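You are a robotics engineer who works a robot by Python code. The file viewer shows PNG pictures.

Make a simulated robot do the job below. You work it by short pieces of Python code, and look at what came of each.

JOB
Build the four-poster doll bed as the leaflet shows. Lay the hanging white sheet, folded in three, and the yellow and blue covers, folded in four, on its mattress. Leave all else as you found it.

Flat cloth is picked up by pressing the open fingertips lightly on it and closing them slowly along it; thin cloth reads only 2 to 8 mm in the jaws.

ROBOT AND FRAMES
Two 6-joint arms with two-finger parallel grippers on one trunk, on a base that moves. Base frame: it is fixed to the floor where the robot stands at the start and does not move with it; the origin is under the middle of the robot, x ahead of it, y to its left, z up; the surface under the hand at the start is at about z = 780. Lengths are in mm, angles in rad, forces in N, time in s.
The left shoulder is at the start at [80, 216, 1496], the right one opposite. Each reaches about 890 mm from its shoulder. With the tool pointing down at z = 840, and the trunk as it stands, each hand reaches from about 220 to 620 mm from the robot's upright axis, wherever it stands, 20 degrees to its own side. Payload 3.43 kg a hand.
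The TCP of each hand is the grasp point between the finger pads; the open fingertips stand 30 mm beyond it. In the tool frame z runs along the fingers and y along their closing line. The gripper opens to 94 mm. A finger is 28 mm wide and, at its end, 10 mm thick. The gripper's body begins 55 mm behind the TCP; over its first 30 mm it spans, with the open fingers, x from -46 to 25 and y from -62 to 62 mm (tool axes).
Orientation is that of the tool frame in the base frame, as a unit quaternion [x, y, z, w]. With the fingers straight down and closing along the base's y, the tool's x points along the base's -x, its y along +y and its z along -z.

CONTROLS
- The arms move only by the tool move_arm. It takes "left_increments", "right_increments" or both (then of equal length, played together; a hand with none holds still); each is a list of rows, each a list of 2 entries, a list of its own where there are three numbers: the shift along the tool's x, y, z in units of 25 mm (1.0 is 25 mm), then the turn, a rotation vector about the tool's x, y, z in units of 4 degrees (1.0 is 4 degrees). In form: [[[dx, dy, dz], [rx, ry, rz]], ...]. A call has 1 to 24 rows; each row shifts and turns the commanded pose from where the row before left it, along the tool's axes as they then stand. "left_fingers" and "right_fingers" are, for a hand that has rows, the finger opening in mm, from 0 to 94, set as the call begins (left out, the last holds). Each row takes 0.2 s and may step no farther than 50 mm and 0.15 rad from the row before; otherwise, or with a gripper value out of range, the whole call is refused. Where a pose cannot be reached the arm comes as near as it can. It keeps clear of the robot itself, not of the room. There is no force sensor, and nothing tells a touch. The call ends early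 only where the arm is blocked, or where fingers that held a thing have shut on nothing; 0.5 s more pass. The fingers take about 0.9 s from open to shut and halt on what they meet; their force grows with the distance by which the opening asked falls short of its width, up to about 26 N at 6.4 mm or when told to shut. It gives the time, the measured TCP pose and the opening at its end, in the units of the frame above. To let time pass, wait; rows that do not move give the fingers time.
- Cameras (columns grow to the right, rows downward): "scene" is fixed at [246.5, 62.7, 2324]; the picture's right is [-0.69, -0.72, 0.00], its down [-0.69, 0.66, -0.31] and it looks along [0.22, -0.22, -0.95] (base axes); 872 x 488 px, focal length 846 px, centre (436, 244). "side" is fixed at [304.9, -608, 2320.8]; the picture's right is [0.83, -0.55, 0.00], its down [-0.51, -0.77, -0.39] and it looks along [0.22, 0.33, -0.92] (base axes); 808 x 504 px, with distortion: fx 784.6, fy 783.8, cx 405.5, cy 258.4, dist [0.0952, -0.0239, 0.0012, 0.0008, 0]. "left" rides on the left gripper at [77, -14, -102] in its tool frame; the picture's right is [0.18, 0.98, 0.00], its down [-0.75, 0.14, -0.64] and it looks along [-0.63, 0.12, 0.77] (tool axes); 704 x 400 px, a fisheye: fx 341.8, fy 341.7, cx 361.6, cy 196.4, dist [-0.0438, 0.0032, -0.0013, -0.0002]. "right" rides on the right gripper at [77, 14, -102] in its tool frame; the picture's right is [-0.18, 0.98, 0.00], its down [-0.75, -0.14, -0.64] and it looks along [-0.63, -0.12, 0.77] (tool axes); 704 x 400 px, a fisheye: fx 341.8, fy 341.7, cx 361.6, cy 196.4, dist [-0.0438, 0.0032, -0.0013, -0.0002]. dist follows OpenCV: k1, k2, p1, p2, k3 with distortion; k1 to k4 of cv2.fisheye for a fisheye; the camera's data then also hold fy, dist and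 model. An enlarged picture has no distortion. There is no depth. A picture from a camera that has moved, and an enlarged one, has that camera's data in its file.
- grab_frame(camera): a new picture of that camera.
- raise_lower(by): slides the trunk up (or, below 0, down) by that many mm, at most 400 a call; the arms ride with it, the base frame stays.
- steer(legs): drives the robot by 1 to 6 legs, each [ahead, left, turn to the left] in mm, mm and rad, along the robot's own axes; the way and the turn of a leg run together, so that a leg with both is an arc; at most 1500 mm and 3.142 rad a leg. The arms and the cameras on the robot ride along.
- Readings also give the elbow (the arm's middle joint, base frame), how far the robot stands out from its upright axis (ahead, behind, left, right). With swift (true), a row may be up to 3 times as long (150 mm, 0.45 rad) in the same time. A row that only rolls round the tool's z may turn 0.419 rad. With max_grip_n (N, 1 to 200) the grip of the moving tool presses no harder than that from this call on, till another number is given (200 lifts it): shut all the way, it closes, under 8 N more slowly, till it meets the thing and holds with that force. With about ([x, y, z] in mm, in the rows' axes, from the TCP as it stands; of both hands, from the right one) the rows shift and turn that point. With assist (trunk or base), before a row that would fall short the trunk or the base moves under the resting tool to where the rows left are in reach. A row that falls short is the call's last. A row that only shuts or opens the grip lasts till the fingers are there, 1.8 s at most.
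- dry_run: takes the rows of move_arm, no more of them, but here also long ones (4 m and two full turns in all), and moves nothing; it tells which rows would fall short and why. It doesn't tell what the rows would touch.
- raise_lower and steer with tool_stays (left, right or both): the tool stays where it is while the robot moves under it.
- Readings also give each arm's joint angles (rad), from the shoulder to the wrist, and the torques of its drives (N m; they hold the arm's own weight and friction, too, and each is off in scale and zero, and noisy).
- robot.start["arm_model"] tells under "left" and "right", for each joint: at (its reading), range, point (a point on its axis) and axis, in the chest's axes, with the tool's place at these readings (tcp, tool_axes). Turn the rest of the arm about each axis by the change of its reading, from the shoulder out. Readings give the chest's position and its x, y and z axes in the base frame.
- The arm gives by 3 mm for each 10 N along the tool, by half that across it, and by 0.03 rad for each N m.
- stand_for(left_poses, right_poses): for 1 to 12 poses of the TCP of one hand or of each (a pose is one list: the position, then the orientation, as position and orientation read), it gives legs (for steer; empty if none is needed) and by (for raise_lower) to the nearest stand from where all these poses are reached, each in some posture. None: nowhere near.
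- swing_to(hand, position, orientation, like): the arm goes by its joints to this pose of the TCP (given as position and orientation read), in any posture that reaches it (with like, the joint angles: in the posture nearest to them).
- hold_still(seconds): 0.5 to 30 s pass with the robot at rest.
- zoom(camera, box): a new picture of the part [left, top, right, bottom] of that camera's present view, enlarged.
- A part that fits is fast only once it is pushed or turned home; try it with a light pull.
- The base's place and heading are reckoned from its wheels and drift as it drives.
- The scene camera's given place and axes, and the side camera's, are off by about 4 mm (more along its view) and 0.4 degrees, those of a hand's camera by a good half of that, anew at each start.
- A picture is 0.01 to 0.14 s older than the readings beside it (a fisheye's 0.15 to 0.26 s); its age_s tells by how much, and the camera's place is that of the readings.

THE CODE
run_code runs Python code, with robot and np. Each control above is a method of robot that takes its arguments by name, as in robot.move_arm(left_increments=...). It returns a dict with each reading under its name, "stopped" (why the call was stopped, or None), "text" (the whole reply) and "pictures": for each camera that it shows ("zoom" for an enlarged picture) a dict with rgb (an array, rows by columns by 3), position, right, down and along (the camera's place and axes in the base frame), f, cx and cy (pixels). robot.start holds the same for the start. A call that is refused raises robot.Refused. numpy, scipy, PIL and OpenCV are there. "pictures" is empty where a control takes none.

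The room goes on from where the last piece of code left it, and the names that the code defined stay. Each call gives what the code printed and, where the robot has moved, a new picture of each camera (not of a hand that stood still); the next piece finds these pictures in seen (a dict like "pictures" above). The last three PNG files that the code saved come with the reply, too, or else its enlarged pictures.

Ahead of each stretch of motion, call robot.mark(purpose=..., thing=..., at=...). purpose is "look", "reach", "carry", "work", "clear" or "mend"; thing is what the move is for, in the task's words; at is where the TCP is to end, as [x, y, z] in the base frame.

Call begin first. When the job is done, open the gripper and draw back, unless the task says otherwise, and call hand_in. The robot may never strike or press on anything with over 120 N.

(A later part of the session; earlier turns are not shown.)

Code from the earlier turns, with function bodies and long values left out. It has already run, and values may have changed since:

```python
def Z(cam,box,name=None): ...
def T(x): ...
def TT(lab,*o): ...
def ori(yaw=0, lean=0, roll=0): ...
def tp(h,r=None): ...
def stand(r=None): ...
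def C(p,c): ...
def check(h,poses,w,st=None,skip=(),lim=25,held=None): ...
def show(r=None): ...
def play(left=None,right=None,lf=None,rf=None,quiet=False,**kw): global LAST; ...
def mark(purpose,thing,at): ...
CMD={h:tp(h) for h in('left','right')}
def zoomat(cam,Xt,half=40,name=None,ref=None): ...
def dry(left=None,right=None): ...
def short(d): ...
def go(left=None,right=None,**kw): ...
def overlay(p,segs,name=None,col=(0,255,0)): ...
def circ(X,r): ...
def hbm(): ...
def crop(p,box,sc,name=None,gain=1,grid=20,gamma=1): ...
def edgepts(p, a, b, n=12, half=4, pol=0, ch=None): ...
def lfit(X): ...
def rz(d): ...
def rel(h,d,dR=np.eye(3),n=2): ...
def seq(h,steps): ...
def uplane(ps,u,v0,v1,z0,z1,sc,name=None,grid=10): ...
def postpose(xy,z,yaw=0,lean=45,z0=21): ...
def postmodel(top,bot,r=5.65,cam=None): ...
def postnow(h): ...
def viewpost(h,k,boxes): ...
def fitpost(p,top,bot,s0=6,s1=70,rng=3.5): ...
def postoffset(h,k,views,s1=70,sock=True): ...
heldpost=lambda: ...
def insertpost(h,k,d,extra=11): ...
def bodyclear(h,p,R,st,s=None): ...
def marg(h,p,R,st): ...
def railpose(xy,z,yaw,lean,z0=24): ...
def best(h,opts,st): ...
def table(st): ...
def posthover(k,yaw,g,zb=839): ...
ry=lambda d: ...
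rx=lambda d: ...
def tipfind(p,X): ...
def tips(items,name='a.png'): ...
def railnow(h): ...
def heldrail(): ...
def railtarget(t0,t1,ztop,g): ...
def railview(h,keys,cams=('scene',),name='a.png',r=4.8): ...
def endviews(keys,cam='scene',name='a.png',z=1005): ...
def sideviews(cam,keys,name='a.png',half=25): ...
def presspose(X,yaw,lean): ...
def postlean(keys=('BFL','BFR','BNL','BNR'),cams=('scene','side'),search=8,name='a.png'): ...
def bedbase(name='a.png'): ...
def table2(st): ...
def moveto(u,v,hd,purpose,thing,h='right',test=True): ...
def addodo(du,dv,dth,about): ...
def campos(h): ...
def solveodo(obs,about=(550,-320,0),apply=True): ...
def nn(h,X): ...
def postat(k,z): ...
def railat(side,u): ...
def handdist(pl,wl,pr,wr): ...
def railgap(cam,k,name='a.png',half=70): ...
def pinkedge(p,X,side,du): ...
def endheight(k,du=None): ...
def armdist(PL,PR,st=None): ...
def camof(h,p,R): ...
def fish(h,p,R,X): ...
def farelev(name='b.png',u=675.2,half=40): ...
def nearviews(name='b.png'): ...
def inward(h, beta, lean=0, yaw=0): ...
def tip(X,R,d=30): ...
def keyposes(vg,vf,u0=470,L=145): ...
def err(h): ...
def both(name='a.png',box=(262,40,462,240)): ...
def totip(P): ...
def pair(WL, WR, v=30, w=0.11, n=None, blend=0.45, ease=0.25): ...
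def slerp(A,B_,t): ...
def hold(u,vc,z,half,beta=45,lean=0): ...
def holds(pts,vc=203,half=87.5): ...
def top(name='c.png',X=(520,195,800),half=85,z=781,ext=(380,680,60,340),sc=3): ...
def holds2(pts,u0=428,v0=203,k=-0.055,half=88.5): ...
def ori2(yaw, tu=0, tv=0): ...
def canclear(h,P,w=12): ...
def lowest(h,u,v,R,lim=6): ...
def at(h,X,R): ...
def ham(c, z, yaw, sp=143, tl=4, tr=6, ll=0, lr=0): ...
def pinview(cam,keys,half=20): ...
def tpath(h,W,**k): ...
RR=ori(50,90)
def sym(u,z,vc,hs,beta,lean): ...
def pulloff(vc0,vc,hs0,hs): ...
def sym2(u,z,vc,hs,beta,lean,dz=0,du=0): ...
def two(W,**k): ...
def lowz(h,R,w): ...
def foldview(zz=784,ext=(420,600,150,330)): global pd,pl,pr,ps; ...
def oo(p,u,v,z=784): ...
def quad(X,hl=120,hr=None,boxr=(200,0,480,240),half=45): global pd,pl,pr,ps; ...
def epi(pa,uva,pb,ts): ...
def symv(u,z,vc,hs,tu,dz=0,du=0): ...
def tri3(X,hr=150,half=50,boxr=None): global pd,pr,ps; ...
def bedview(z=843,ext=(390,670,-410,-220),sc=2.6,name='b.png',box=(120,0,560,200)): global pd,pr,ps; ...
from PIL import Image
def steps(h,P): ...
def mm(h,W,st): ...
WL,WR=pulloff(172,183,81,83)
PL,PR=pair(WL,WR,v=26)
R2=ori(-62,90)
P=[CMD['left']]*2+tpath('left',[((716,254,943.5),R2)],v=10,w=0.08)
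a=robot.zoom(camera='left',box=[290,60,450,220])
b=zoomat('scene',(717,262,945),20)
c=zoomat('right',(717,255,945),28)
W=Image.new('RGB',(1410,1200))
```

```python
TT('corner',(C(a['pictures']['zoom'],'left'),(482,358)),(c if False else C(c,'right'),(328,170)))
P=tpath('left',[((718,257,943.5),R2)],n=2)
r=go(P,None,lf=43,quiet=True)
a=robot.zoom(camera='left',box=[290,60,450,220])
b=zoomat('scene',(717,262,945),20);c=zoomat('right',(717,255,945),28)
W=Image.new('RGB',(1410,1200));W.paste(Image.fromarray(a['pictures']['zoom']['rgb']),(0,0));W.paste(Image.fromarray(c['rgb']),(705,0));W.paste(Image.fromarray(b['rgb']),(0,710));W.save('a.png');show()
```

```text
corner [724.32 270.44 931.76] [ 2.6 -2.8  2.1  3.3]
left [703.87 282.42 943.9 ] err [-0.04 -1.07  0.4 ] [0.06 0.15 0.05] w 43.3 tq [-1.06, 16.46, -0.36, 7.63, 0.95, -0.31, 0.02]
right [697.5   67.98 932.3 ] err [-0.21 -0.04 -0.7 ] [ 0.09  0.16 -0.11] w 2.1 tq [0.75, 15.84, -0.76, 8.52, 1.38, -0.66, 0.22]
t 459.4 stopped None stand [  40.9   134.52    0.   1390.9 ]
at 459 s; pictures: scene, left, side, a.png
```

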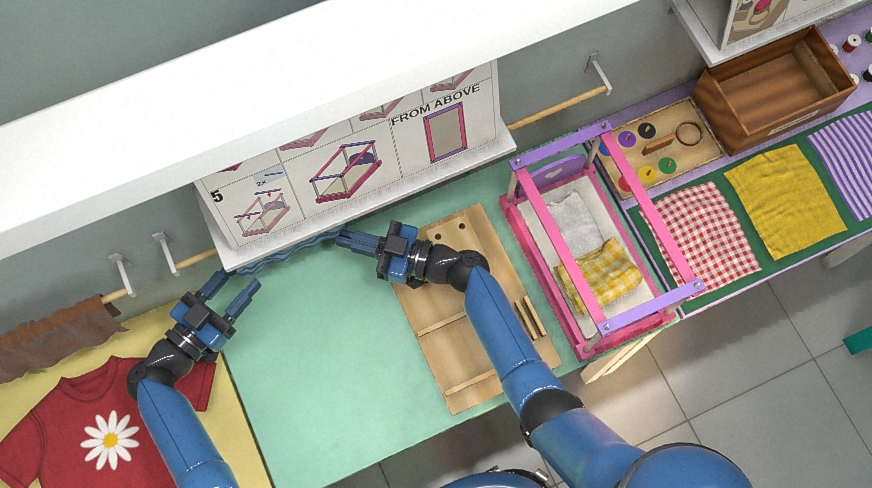

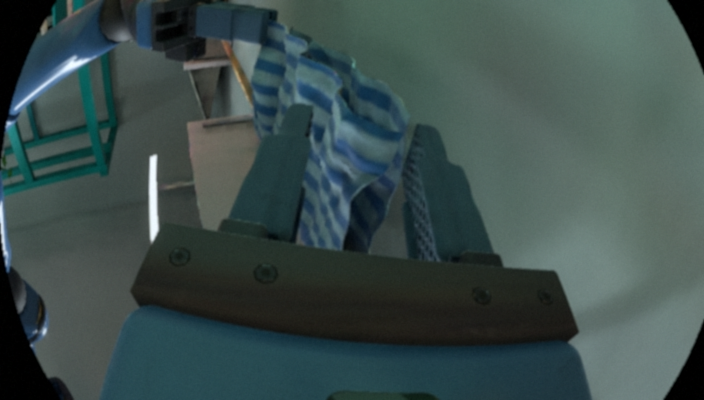

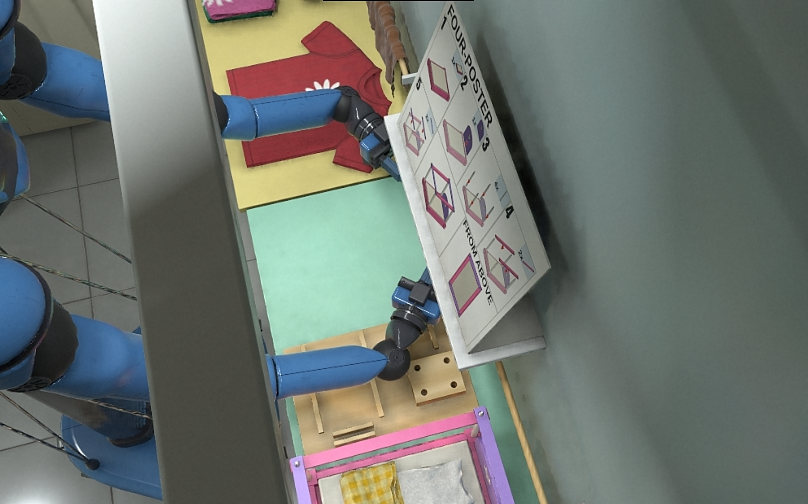

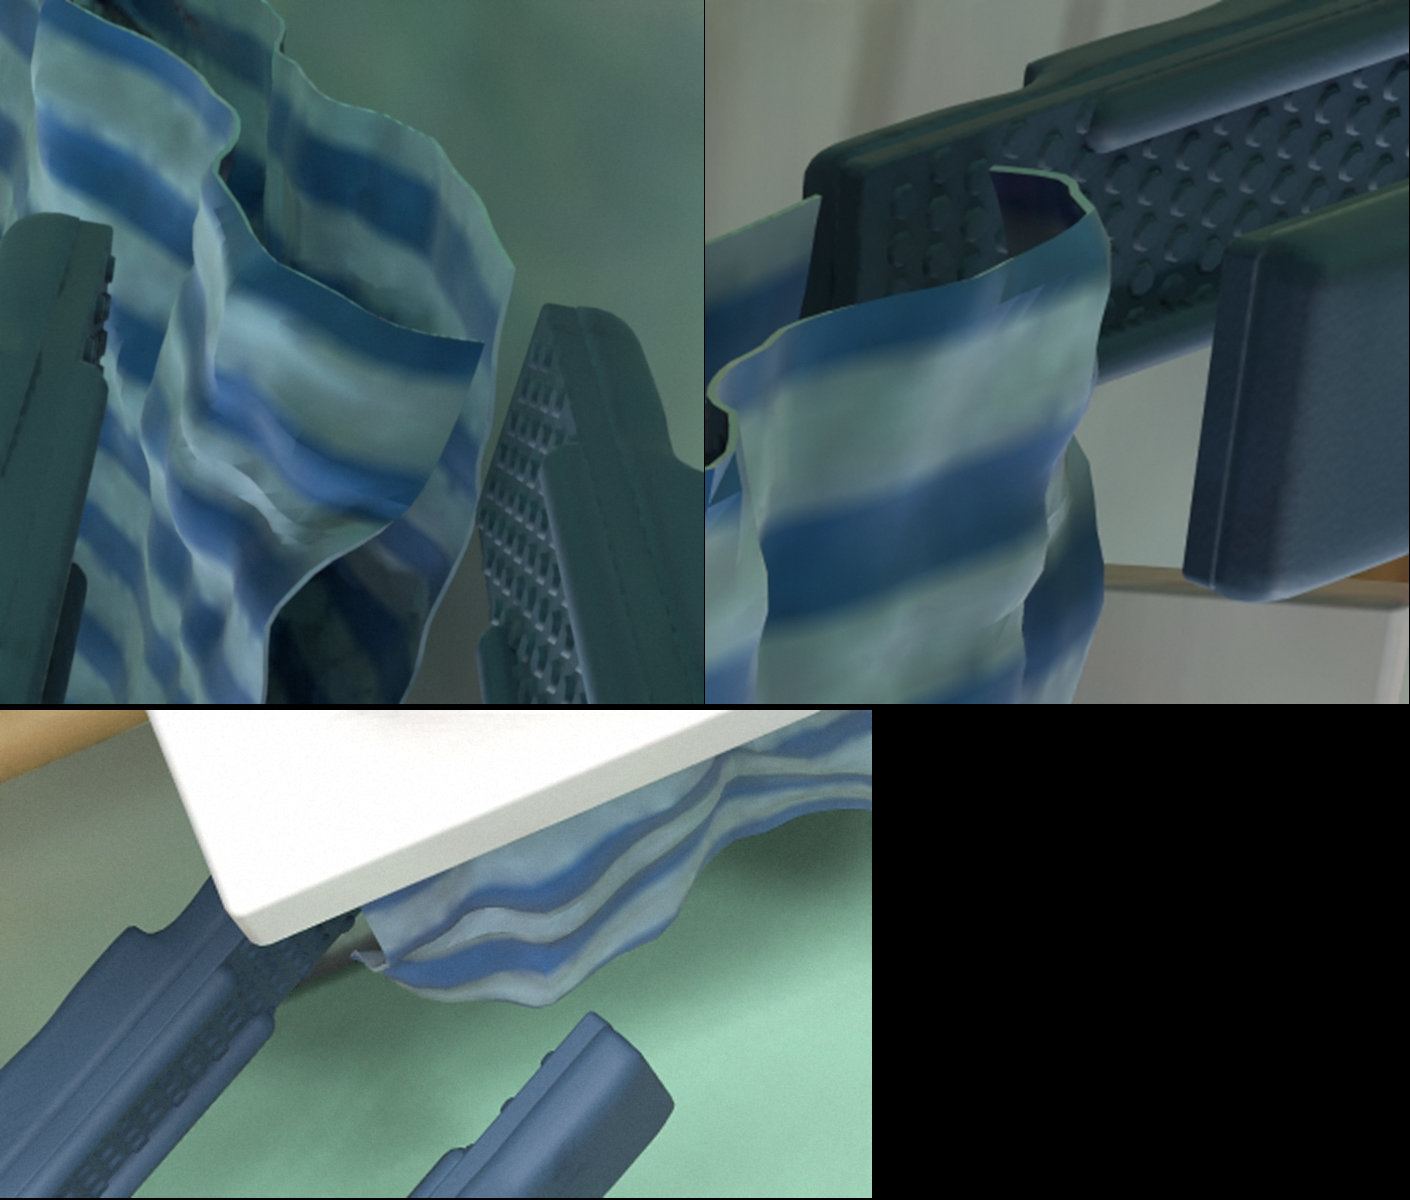

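```python
P=tpath('left',[((720,244,943.5),R2)],n=3)
r=go(P,None,quiet=True)
P=tpath('left',[((719,253,943.5),R2)],n=1)
r=play(P,None,lf=22,quiet=True)
def lookL():
    a=robot.zoom(camera='left',box=[290,60,450,220])
    b=zoomat('scene',(717,262,945),20);c=zoomat('right',(717,255,945),28)
    W=Image.new('RGB',(1410,1200));W.paste(Image.fromarray(a['pictures']['zoom']['rgb']),(0,0));W.paste(Image.fromarray(c['rgb']),(705,0));W.paste(Image.fromarray(b['rgb']),(0,710));W.save('a.png');show()
lookL()
```

```text
left [704.73 278.28 944.  ] err [-0.18 -1.21  0.5 ] [0.01 0.26 0.06] w 22.4 tq [-0.88, 17.03, -0.17, 7.33, 1.02, -0.26, -0.02]
right [697.5   67.98 932.3 ] err [-0.21 -0.04 -0.7 ] [ 0.04  0.23 -0.13] w 2.1 tq [0.9, 15.93, -0.78, 8.63, 1.37, -0.67, 0.2]
t 461.2 stopped None stand [  40.9   134.52    0.   1390.9 ]
at 462 s; pictures: scene, left, side, a.png
```

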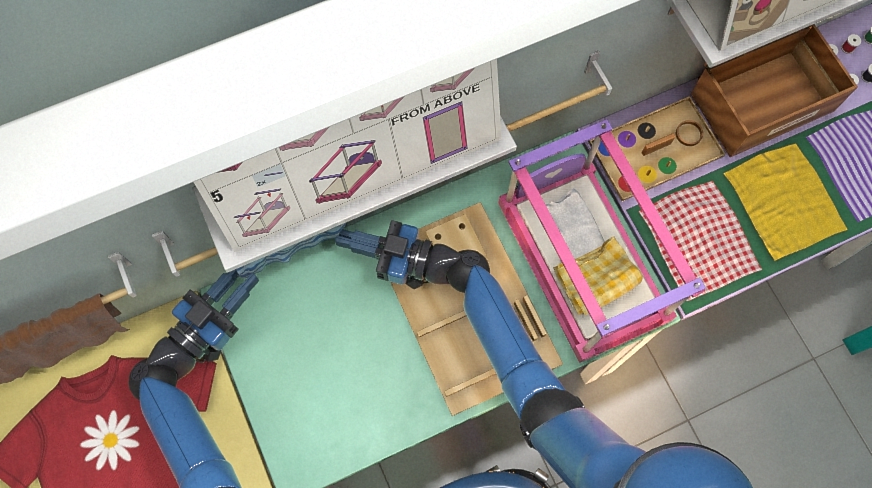

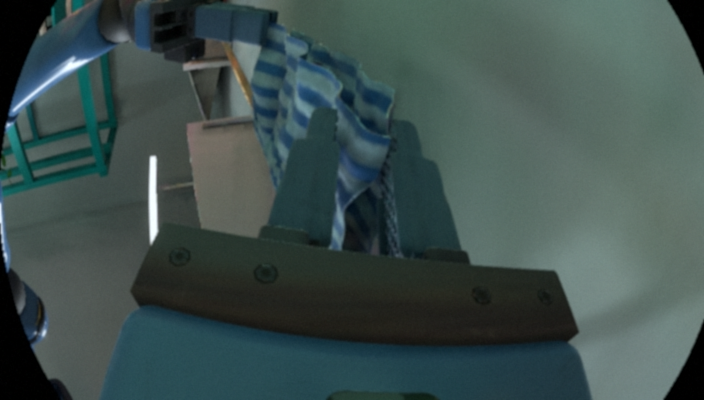

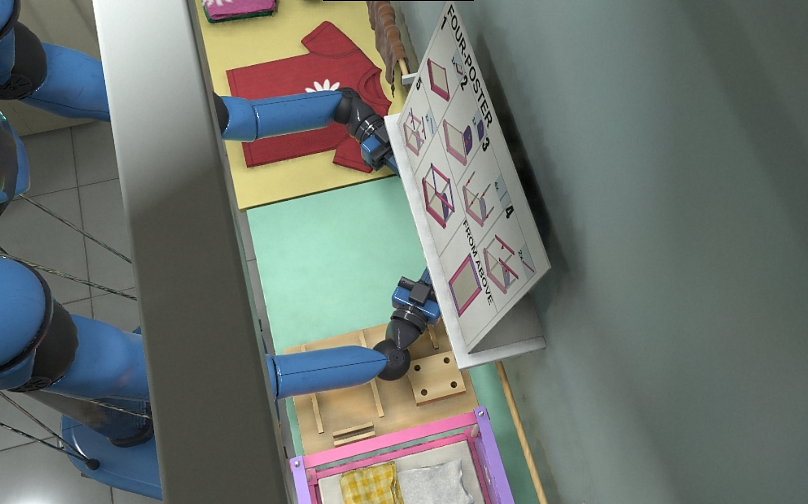

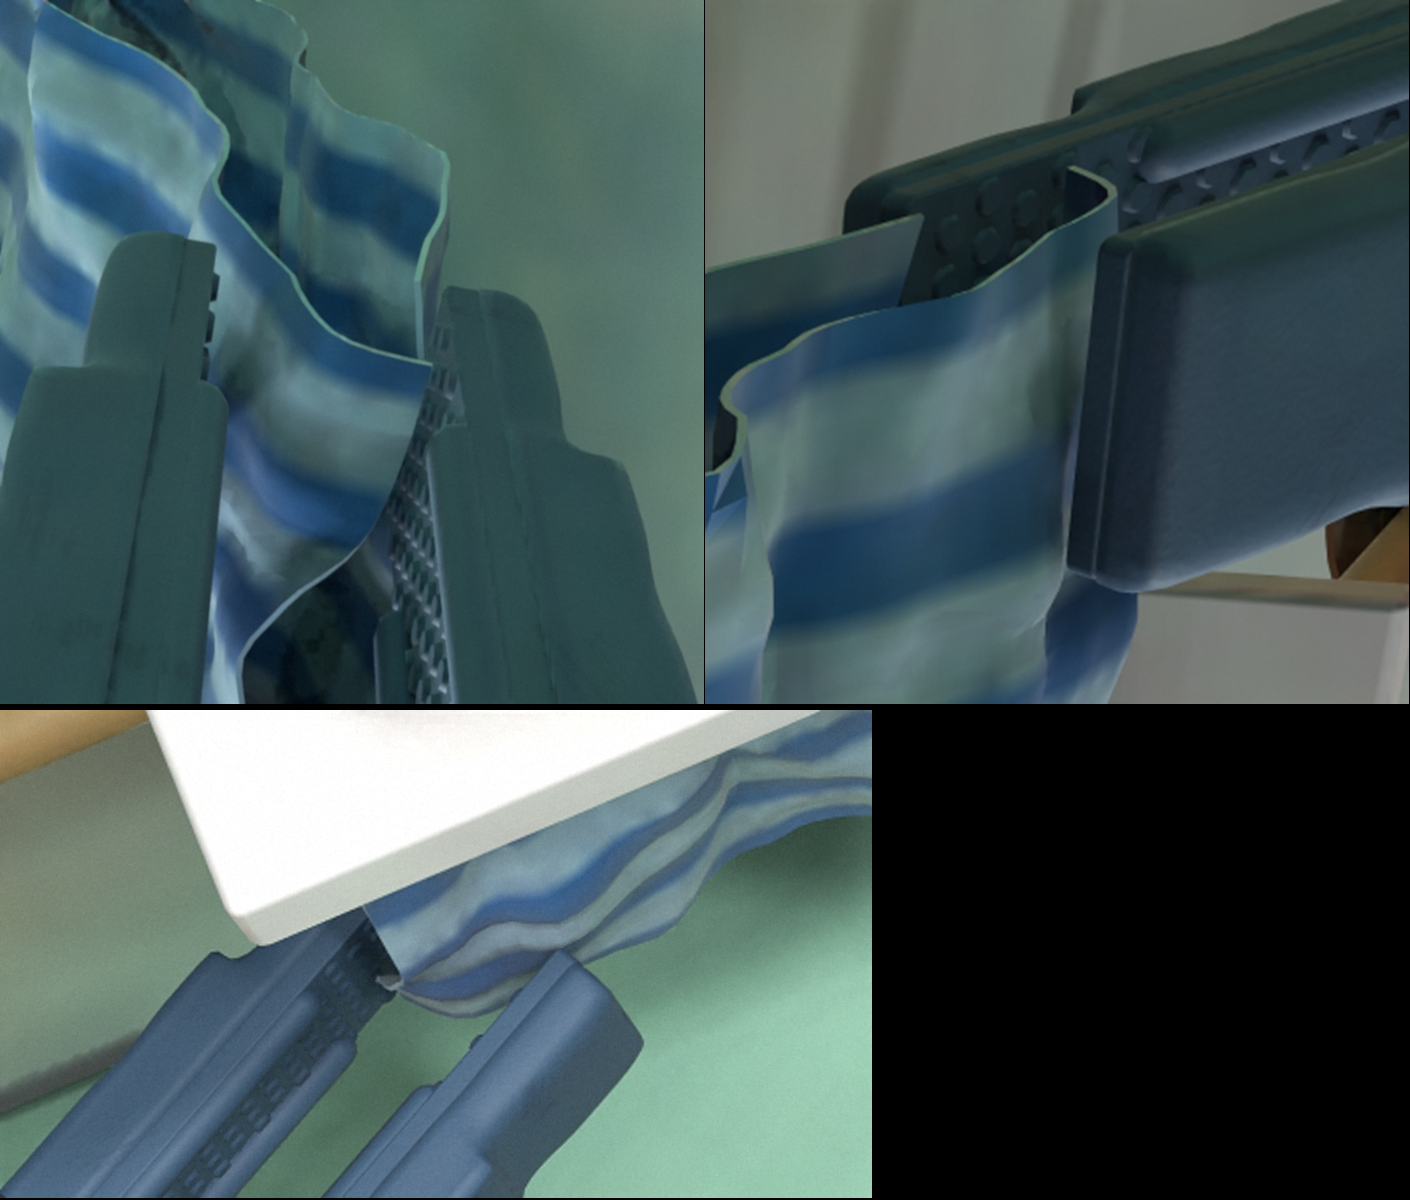

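```python
P=tpath('left',[((716,261,943.5),R2)],n=1)
r=play(P,None,lf=13,quiet=True)
lookL()
```

```text
left [702.   286.44 944.  ] err [ 0.08 -1.05  0.5 ] [0.01 0.26 0.06] w 13.5 tq [-1.01, 16.76, -0.17, 7.51, 1.02, -0.37, -0.02]
right [697.5   67.98 932.3 ] err [-0.21 -0.04 -0.7 ] [ 0.04  0.23 -0.13] w 2.1 tq [0.89, 15.75, -0.68, 8.7, 1.38, -0.65, 0.2]
t 463.0 stopped None stand [  41.    134.55    0.   1390.9 ]
at 463 s; pictures: scene, left, side, a.png
```

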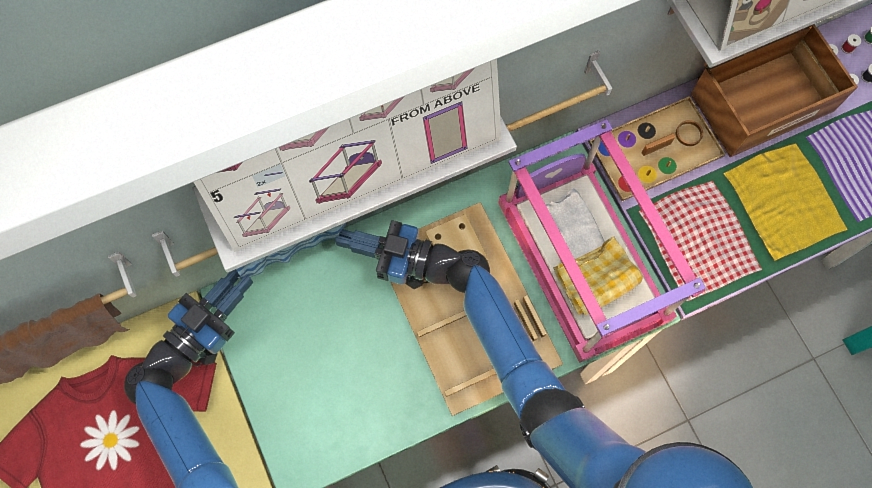

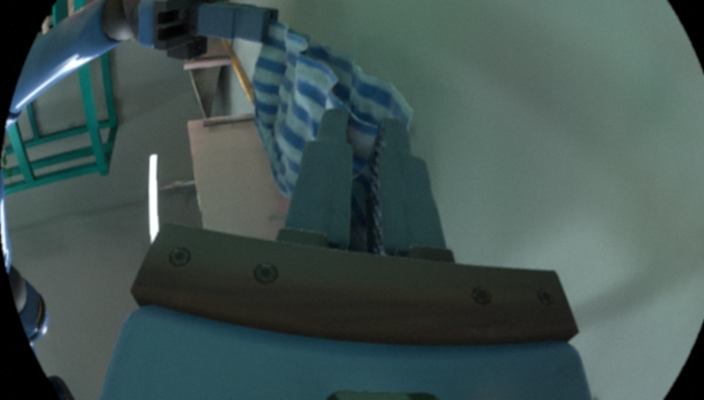

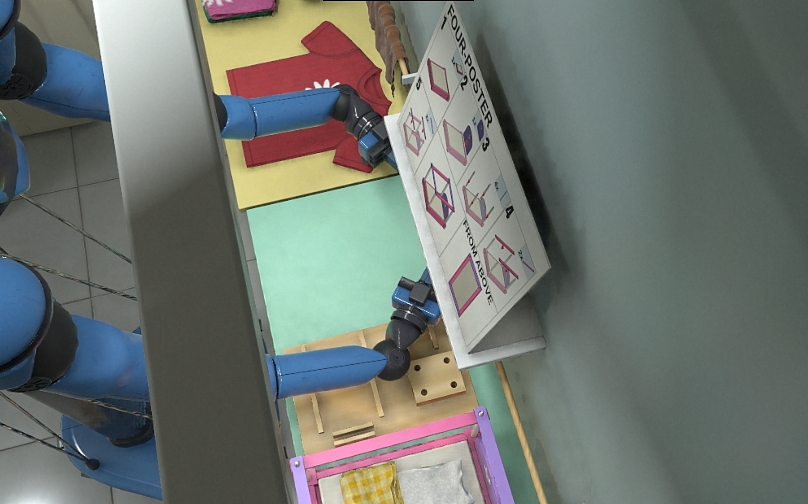

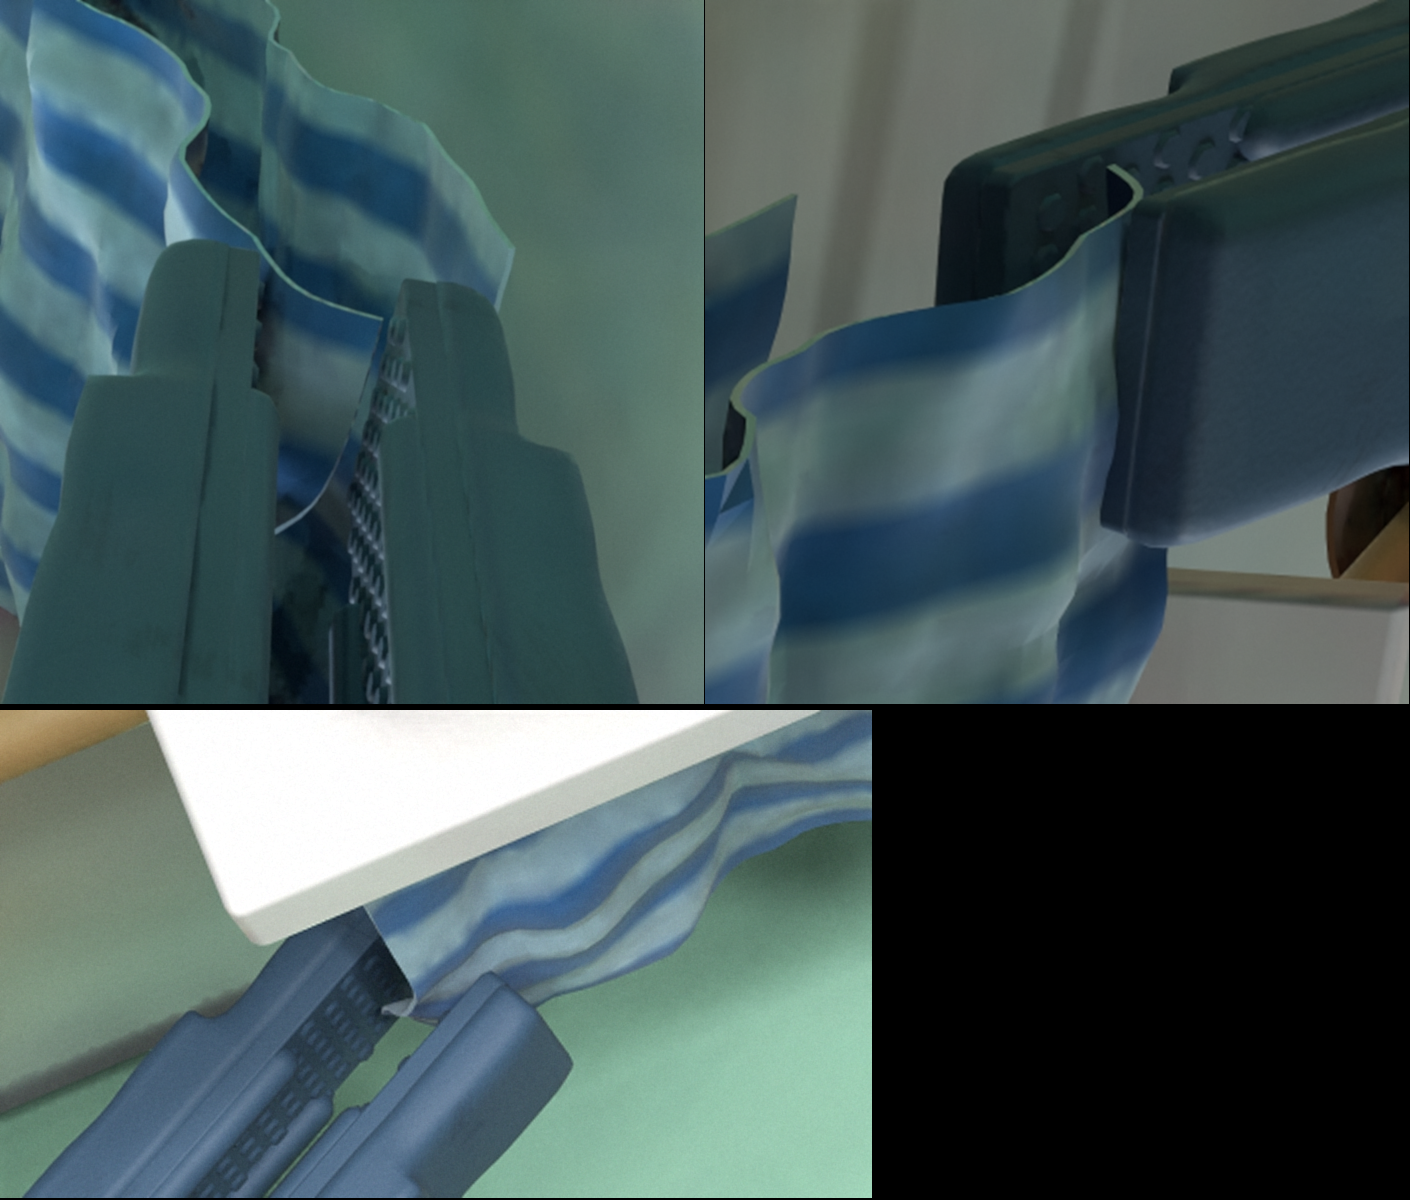

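```python
r=play([CMD['left']],None,lf=0,quiet=True)
lookL()
```

```text
left [701.43 286.88 943.6 ] err [-0.49 -0.61  0.1 ] [0.04 0.33 0.11] w 1.7 tq [-0.77, 16.48, -0.26, 7.71, 1.01, -0.27, 0.02]
right [697.6   68.01 932.3 ] err [-0.12 -0.01 -0.7 ] [ 0.09  0.16 -0.11] w 2.1 tq [0.91, 15.91, -0.76, 8.7, 1.4, -0.65, 0.19]
t 464.1 stopped None stand [  40.96  134.65    0.   1390.9 ]
at 464 s; pictures: scene, left, side, a.png
```

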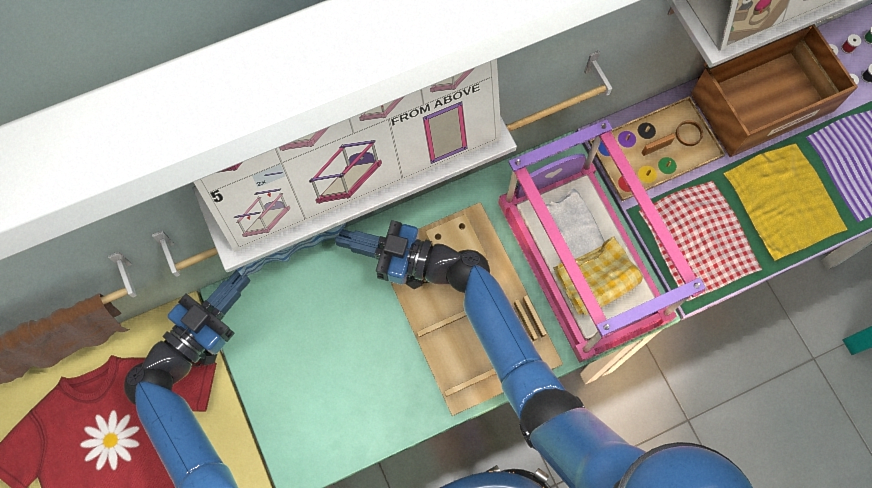

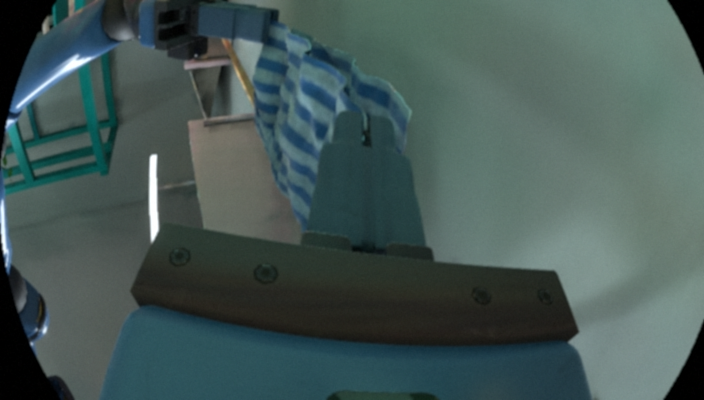

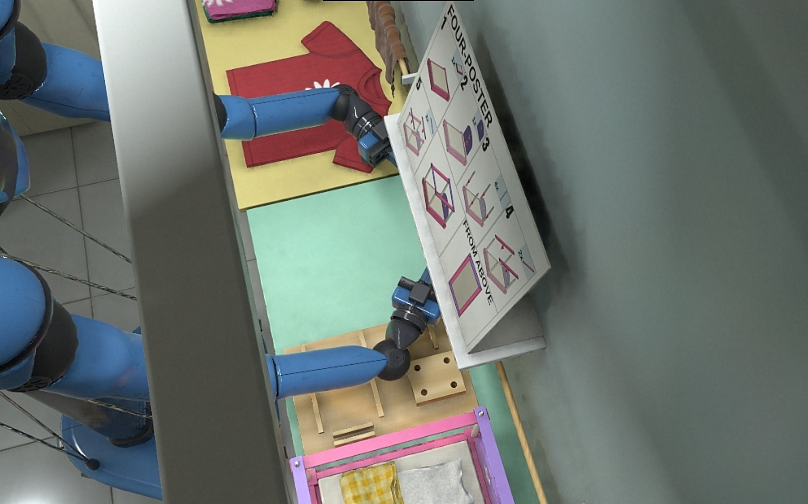

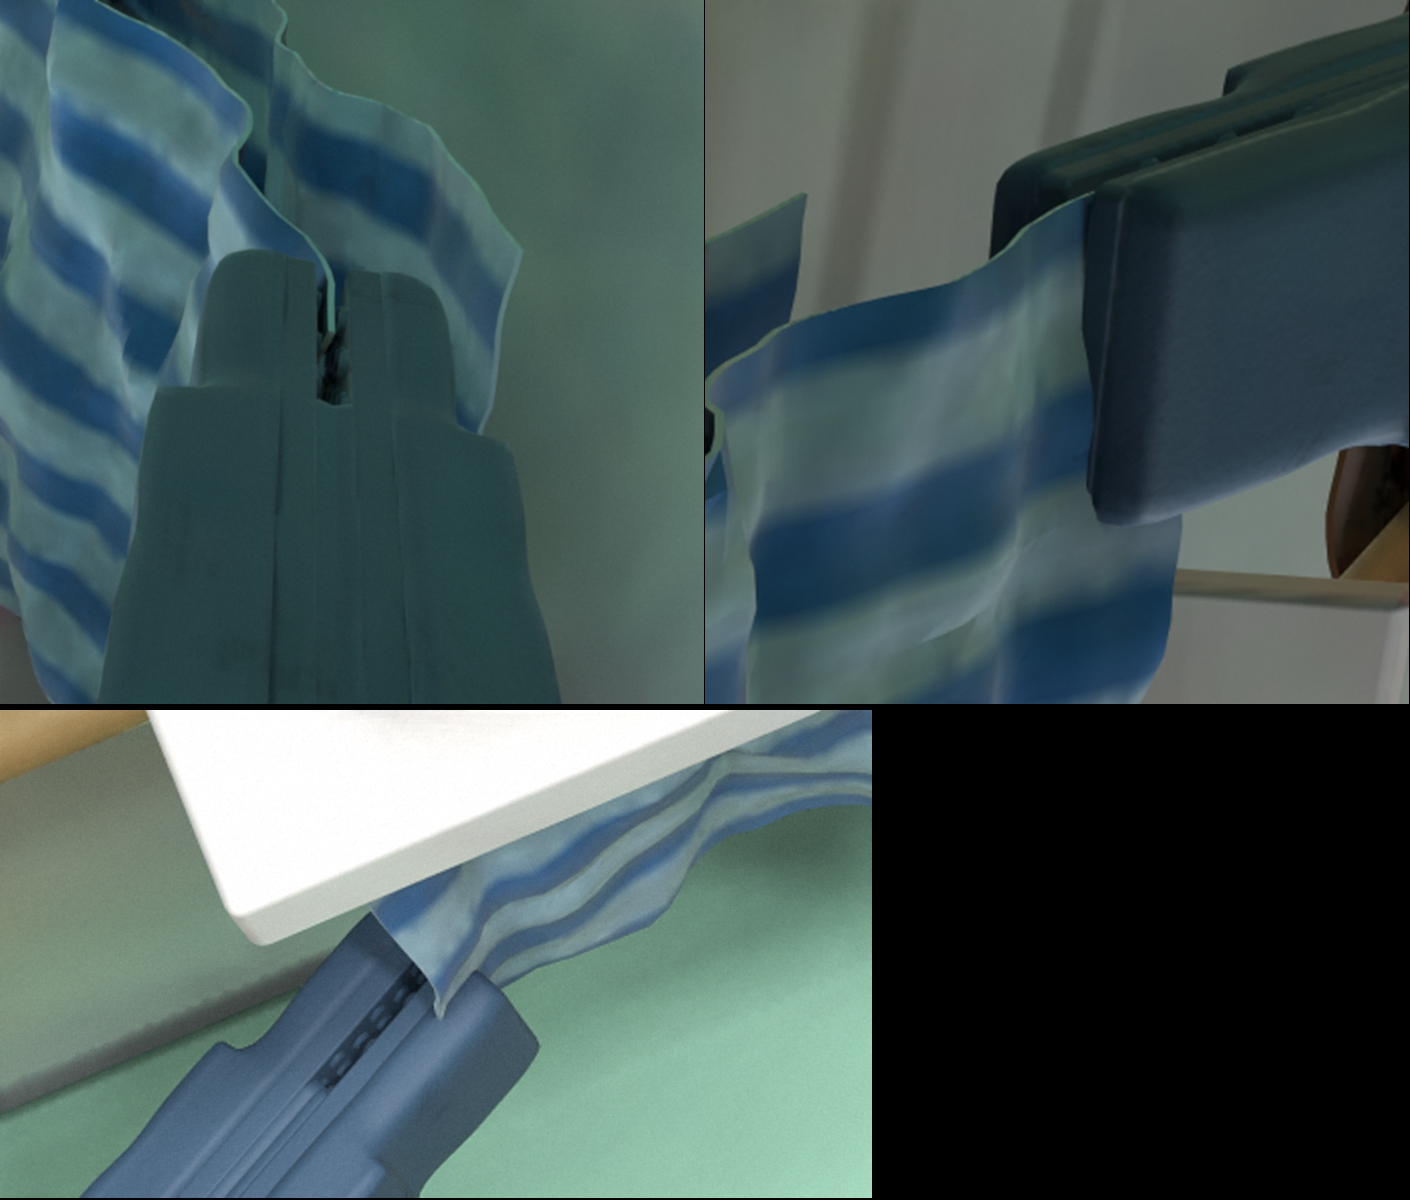

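```python
EL,ER=inward('left',40,30),inward('right',40,30);WL=[];WR=[]
vc0,vc=176,190
for (u,z),t in zip([(668,962),(610,1015),(522,1064),(455,1052)],(0.15,0.45,0.85,1)):
    c=vc0+(vc-vc0)*t;s=85+0.5*t;dz=5*(1-t)
    WL.append(((u,c+s,z+dz),slerp(R2,EL,t)));WR.append(((u,c-s,z-dz),slerp(RR,ER,t)))
PL,PR=pair(WL,WR,v=24)
print(len(PL),min(armdist(PL,PR)));check('left',PL,3,skip=('cloths',));check('right',PR,3,skip=('cloths',))
print([float(round(marg('left',*P,stand()),2)) for P in PL])
print([round(np.linalg.norm(totip(a)[0]-totip(b)[0]),1) for a,b in zip(PL,PR)])
mark('carry','blue cover',PR[-1][0])
r=go(PL,PR)
both(box=(212,0,512,240))
```

```text
16 139
left rows 16 joint margin 0.05 {'body/brown': (7.4, 0), 'wrist/brown': (21.5, 0)}
right rows 16 joint margin 0.21 {}
[0.21, 0.36, 0.53, 0.58, 0.58, 0.53, 0.48, 0.44, 0.39, 0.32, 0.24, 0.17, 0.12, 0.09, 0.07, 0.05]
[np.float64(170.3), np.float64(170.3), np.float64(170.3), np.float64(170.4), np.float64(170.4), np.float64(170.5), np.float64(170.5), np.float64(170.6), np.float64(170.6), np.float64(170.7), np.float64(170.8), np.float64(170.9), np.float64(170.9), np.float64(171.0), np.float64(171.0), np.float64(171.0)]
left [ 445.55  298.23 1068.9 ] err [ 0.19 -0.25  0.2 ] [-0.12 -0.16 -0.25] w 1.7 tq [-1.28, 5.7, -0.44, 7.17, 0.73, 0.61, 0.04]
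right [ 444.5    80.82 1068.3 ] err [-0.86 -0.7  -0.4 ] [-0.1   0.02  0.25] w 2.1 tq [0.89, 5.84, -0.68, 7.77, 1.21, 0.56, 0.28]
t 467.7 stopped None stand [  40.77  134.58    0.   1390.9 ]
at 468 s; pictures: scene, right, left, side, a.png
```

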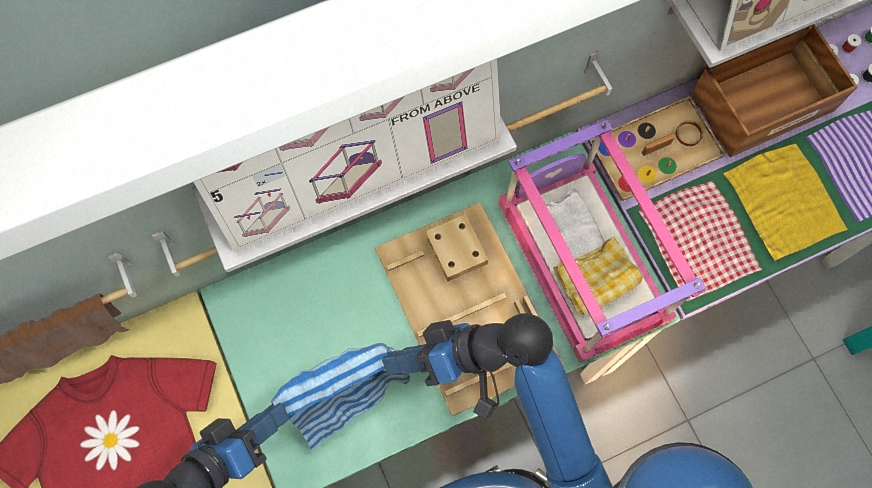

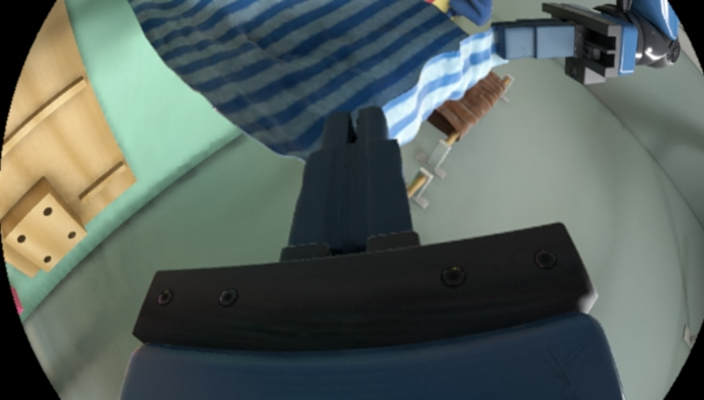

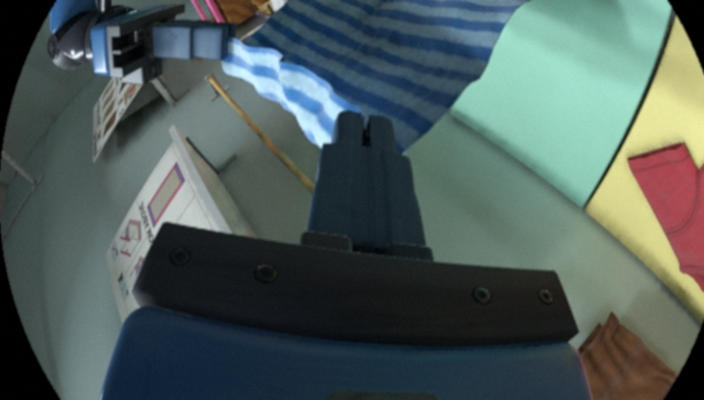

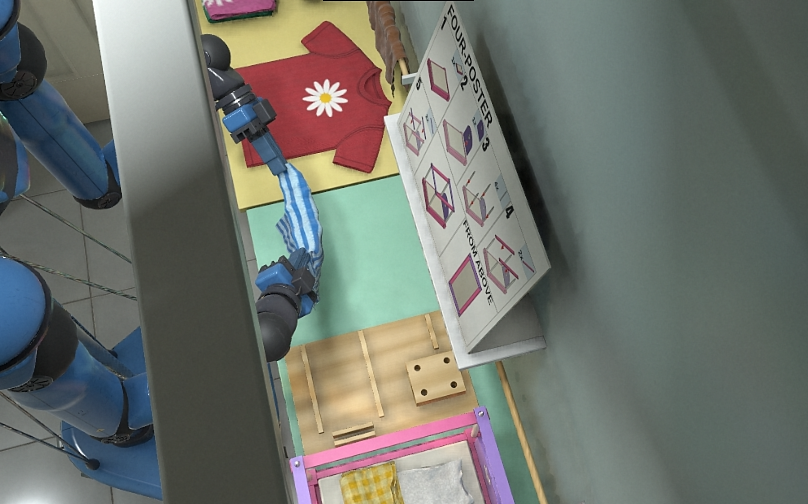

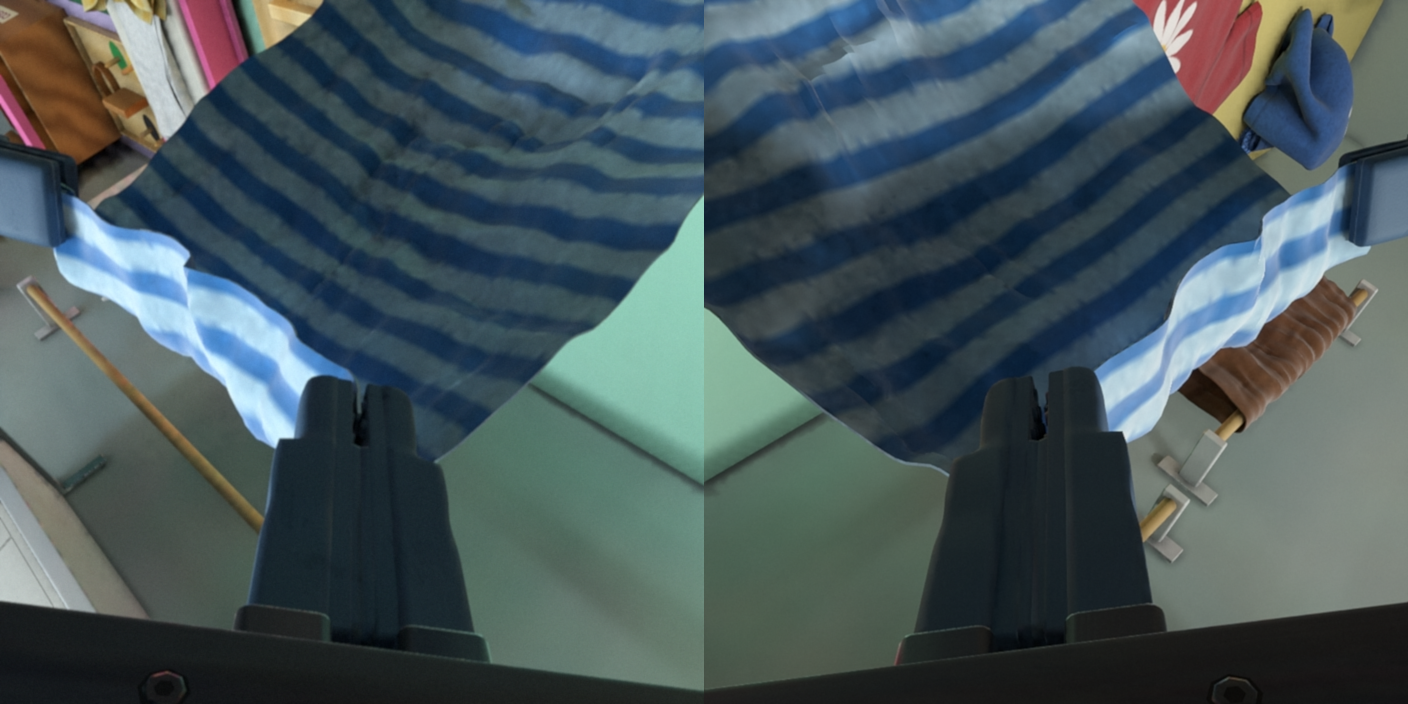

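```python
X=(465,185,900)
ps=C(zoomat('scene',(465,185,940),70),'scene');pd=C(zoomat('side',(465,185,940),80),'side')
pl=C(Z('left',(200,0,620,200)),'left');pr=C(Z('right',(100,0,520,200)),'right')
print(pl['rgb'].shape)
W=Image.new('RGB',(1700,1220))
W.paste(Image.fromarray(pl['rgb']),(0,0));W.paste(Image.fromarray(pr['rgb']),(800,0));W.paste(Image.fromarray(pd['rgb']),(0,710));W.paste(Image.fromarray(ps['rgb']),(820,710));W.save('a.png')
```

```text
(704, 704, 3)
at 471 s; pictures: a.png
```

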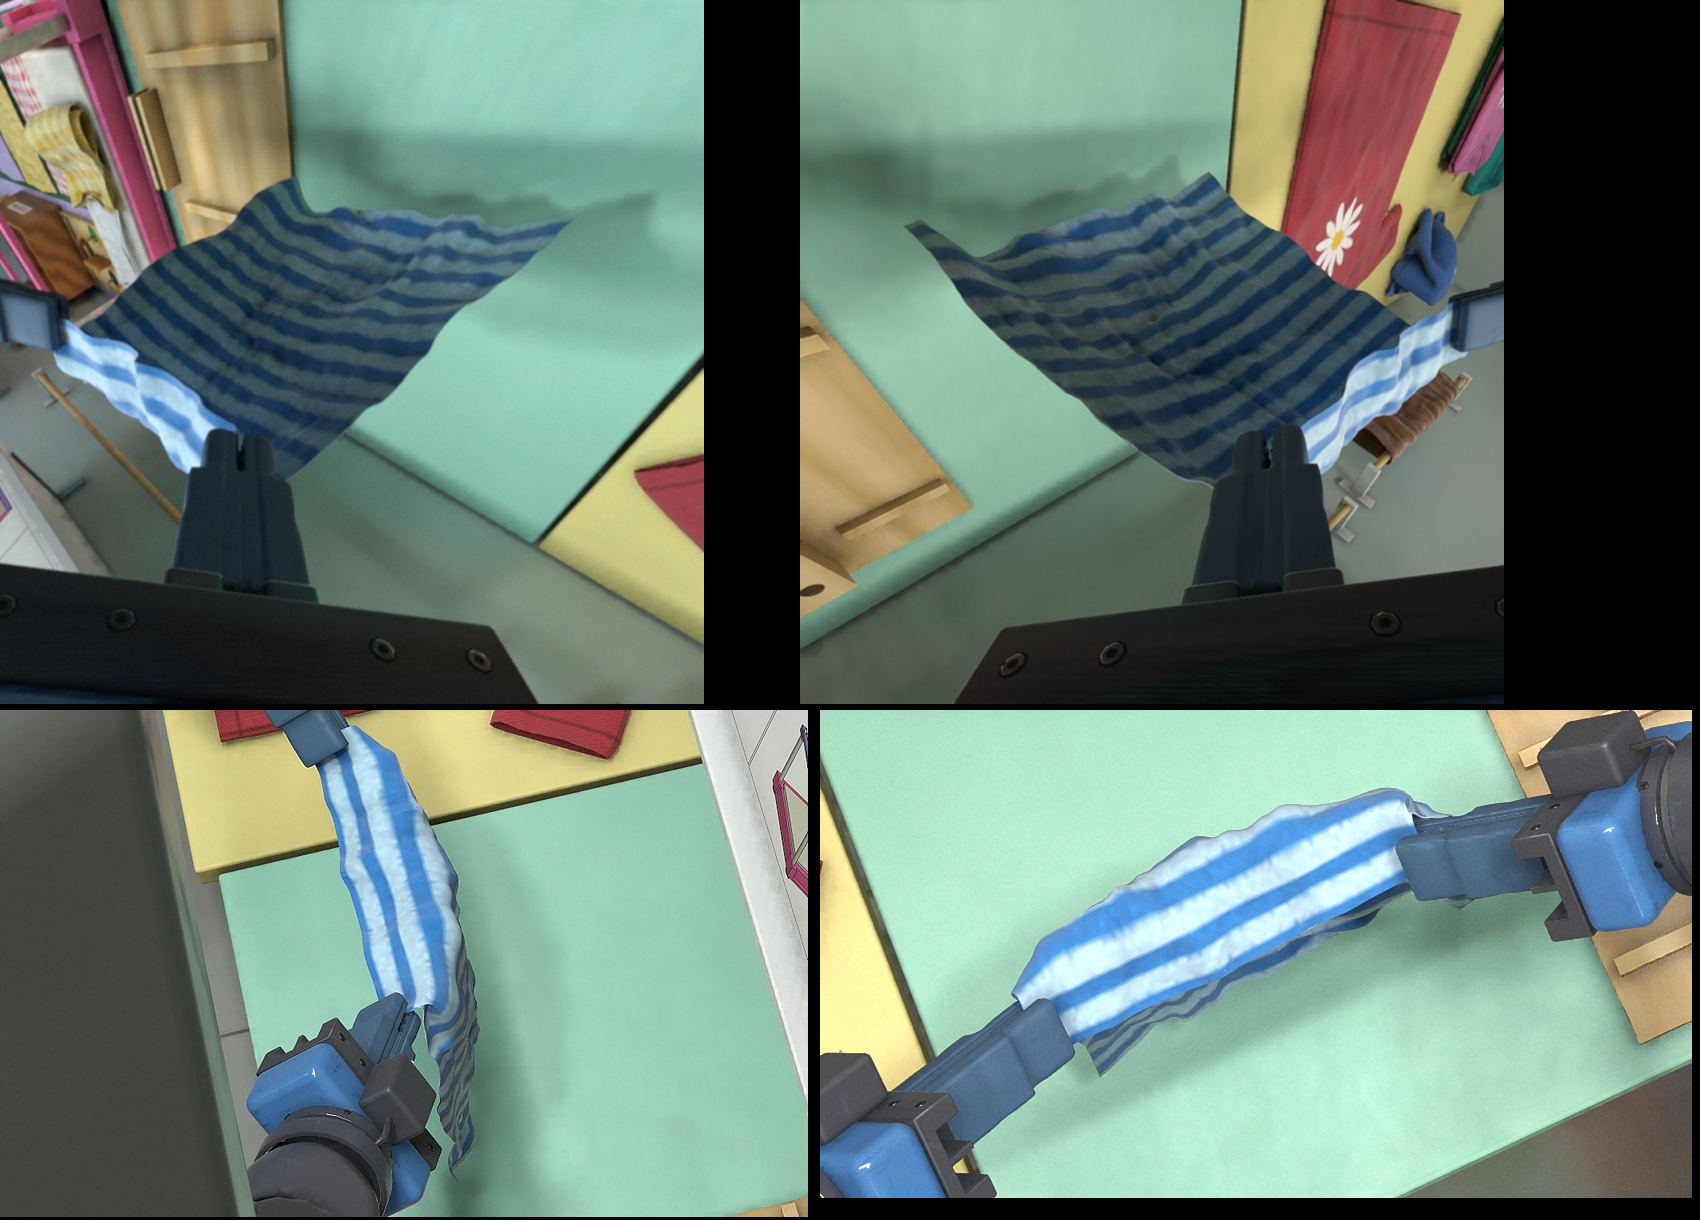

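```python
cl=TT('low L',(pl,(574,219)),(pr,(410,172)),(ps,(279,366)))
cr=TT('low R',(pl,(296,176)),(pr,(104,225)))
TT('low R2',(pl,(296,176)),(pr,(104,225)),(pd,(455,465)))
print(totip(tp('left'))[0],totip(tp('right'))[0])
ps=C(zoomat('scene',(465,185,940),70),'scene');pd=C(zoomat('side',(465,185,940),80),'side')
pl=C(Z('left',(200,0,620,200)),'left');pr=C(Z('right',(100,0,520,200)),'right')
W=Image.new('RGB',(1700,1220))
W.paste(Image.fromarray(pl['rgb']),(0,0));W.paste(Image.fromarray(pr['rgb']),(800,0));W.paste(Image.fromarray(pd['rgb']),(0,710));W.paste(Image.fromarray(ps['rgb']),(820,710));W.save('a.png')
```

```text
low L [462.27 283.39 835.15] [ 1.4 -2.9  0.5  0.4 -0.4 -1.8]
low R [467.11  81.25 829.31] [-0.2  1.2 -1.1 -1.8]
low R2 [465.6   82.59 831.42] [-1.1  0.2  2.6 -3.7  2.5  1.6]
[ 455.14  275.17 1052.28] [ 454.03  103.82 1051.55]
at 471 s; pictures: a.png
```

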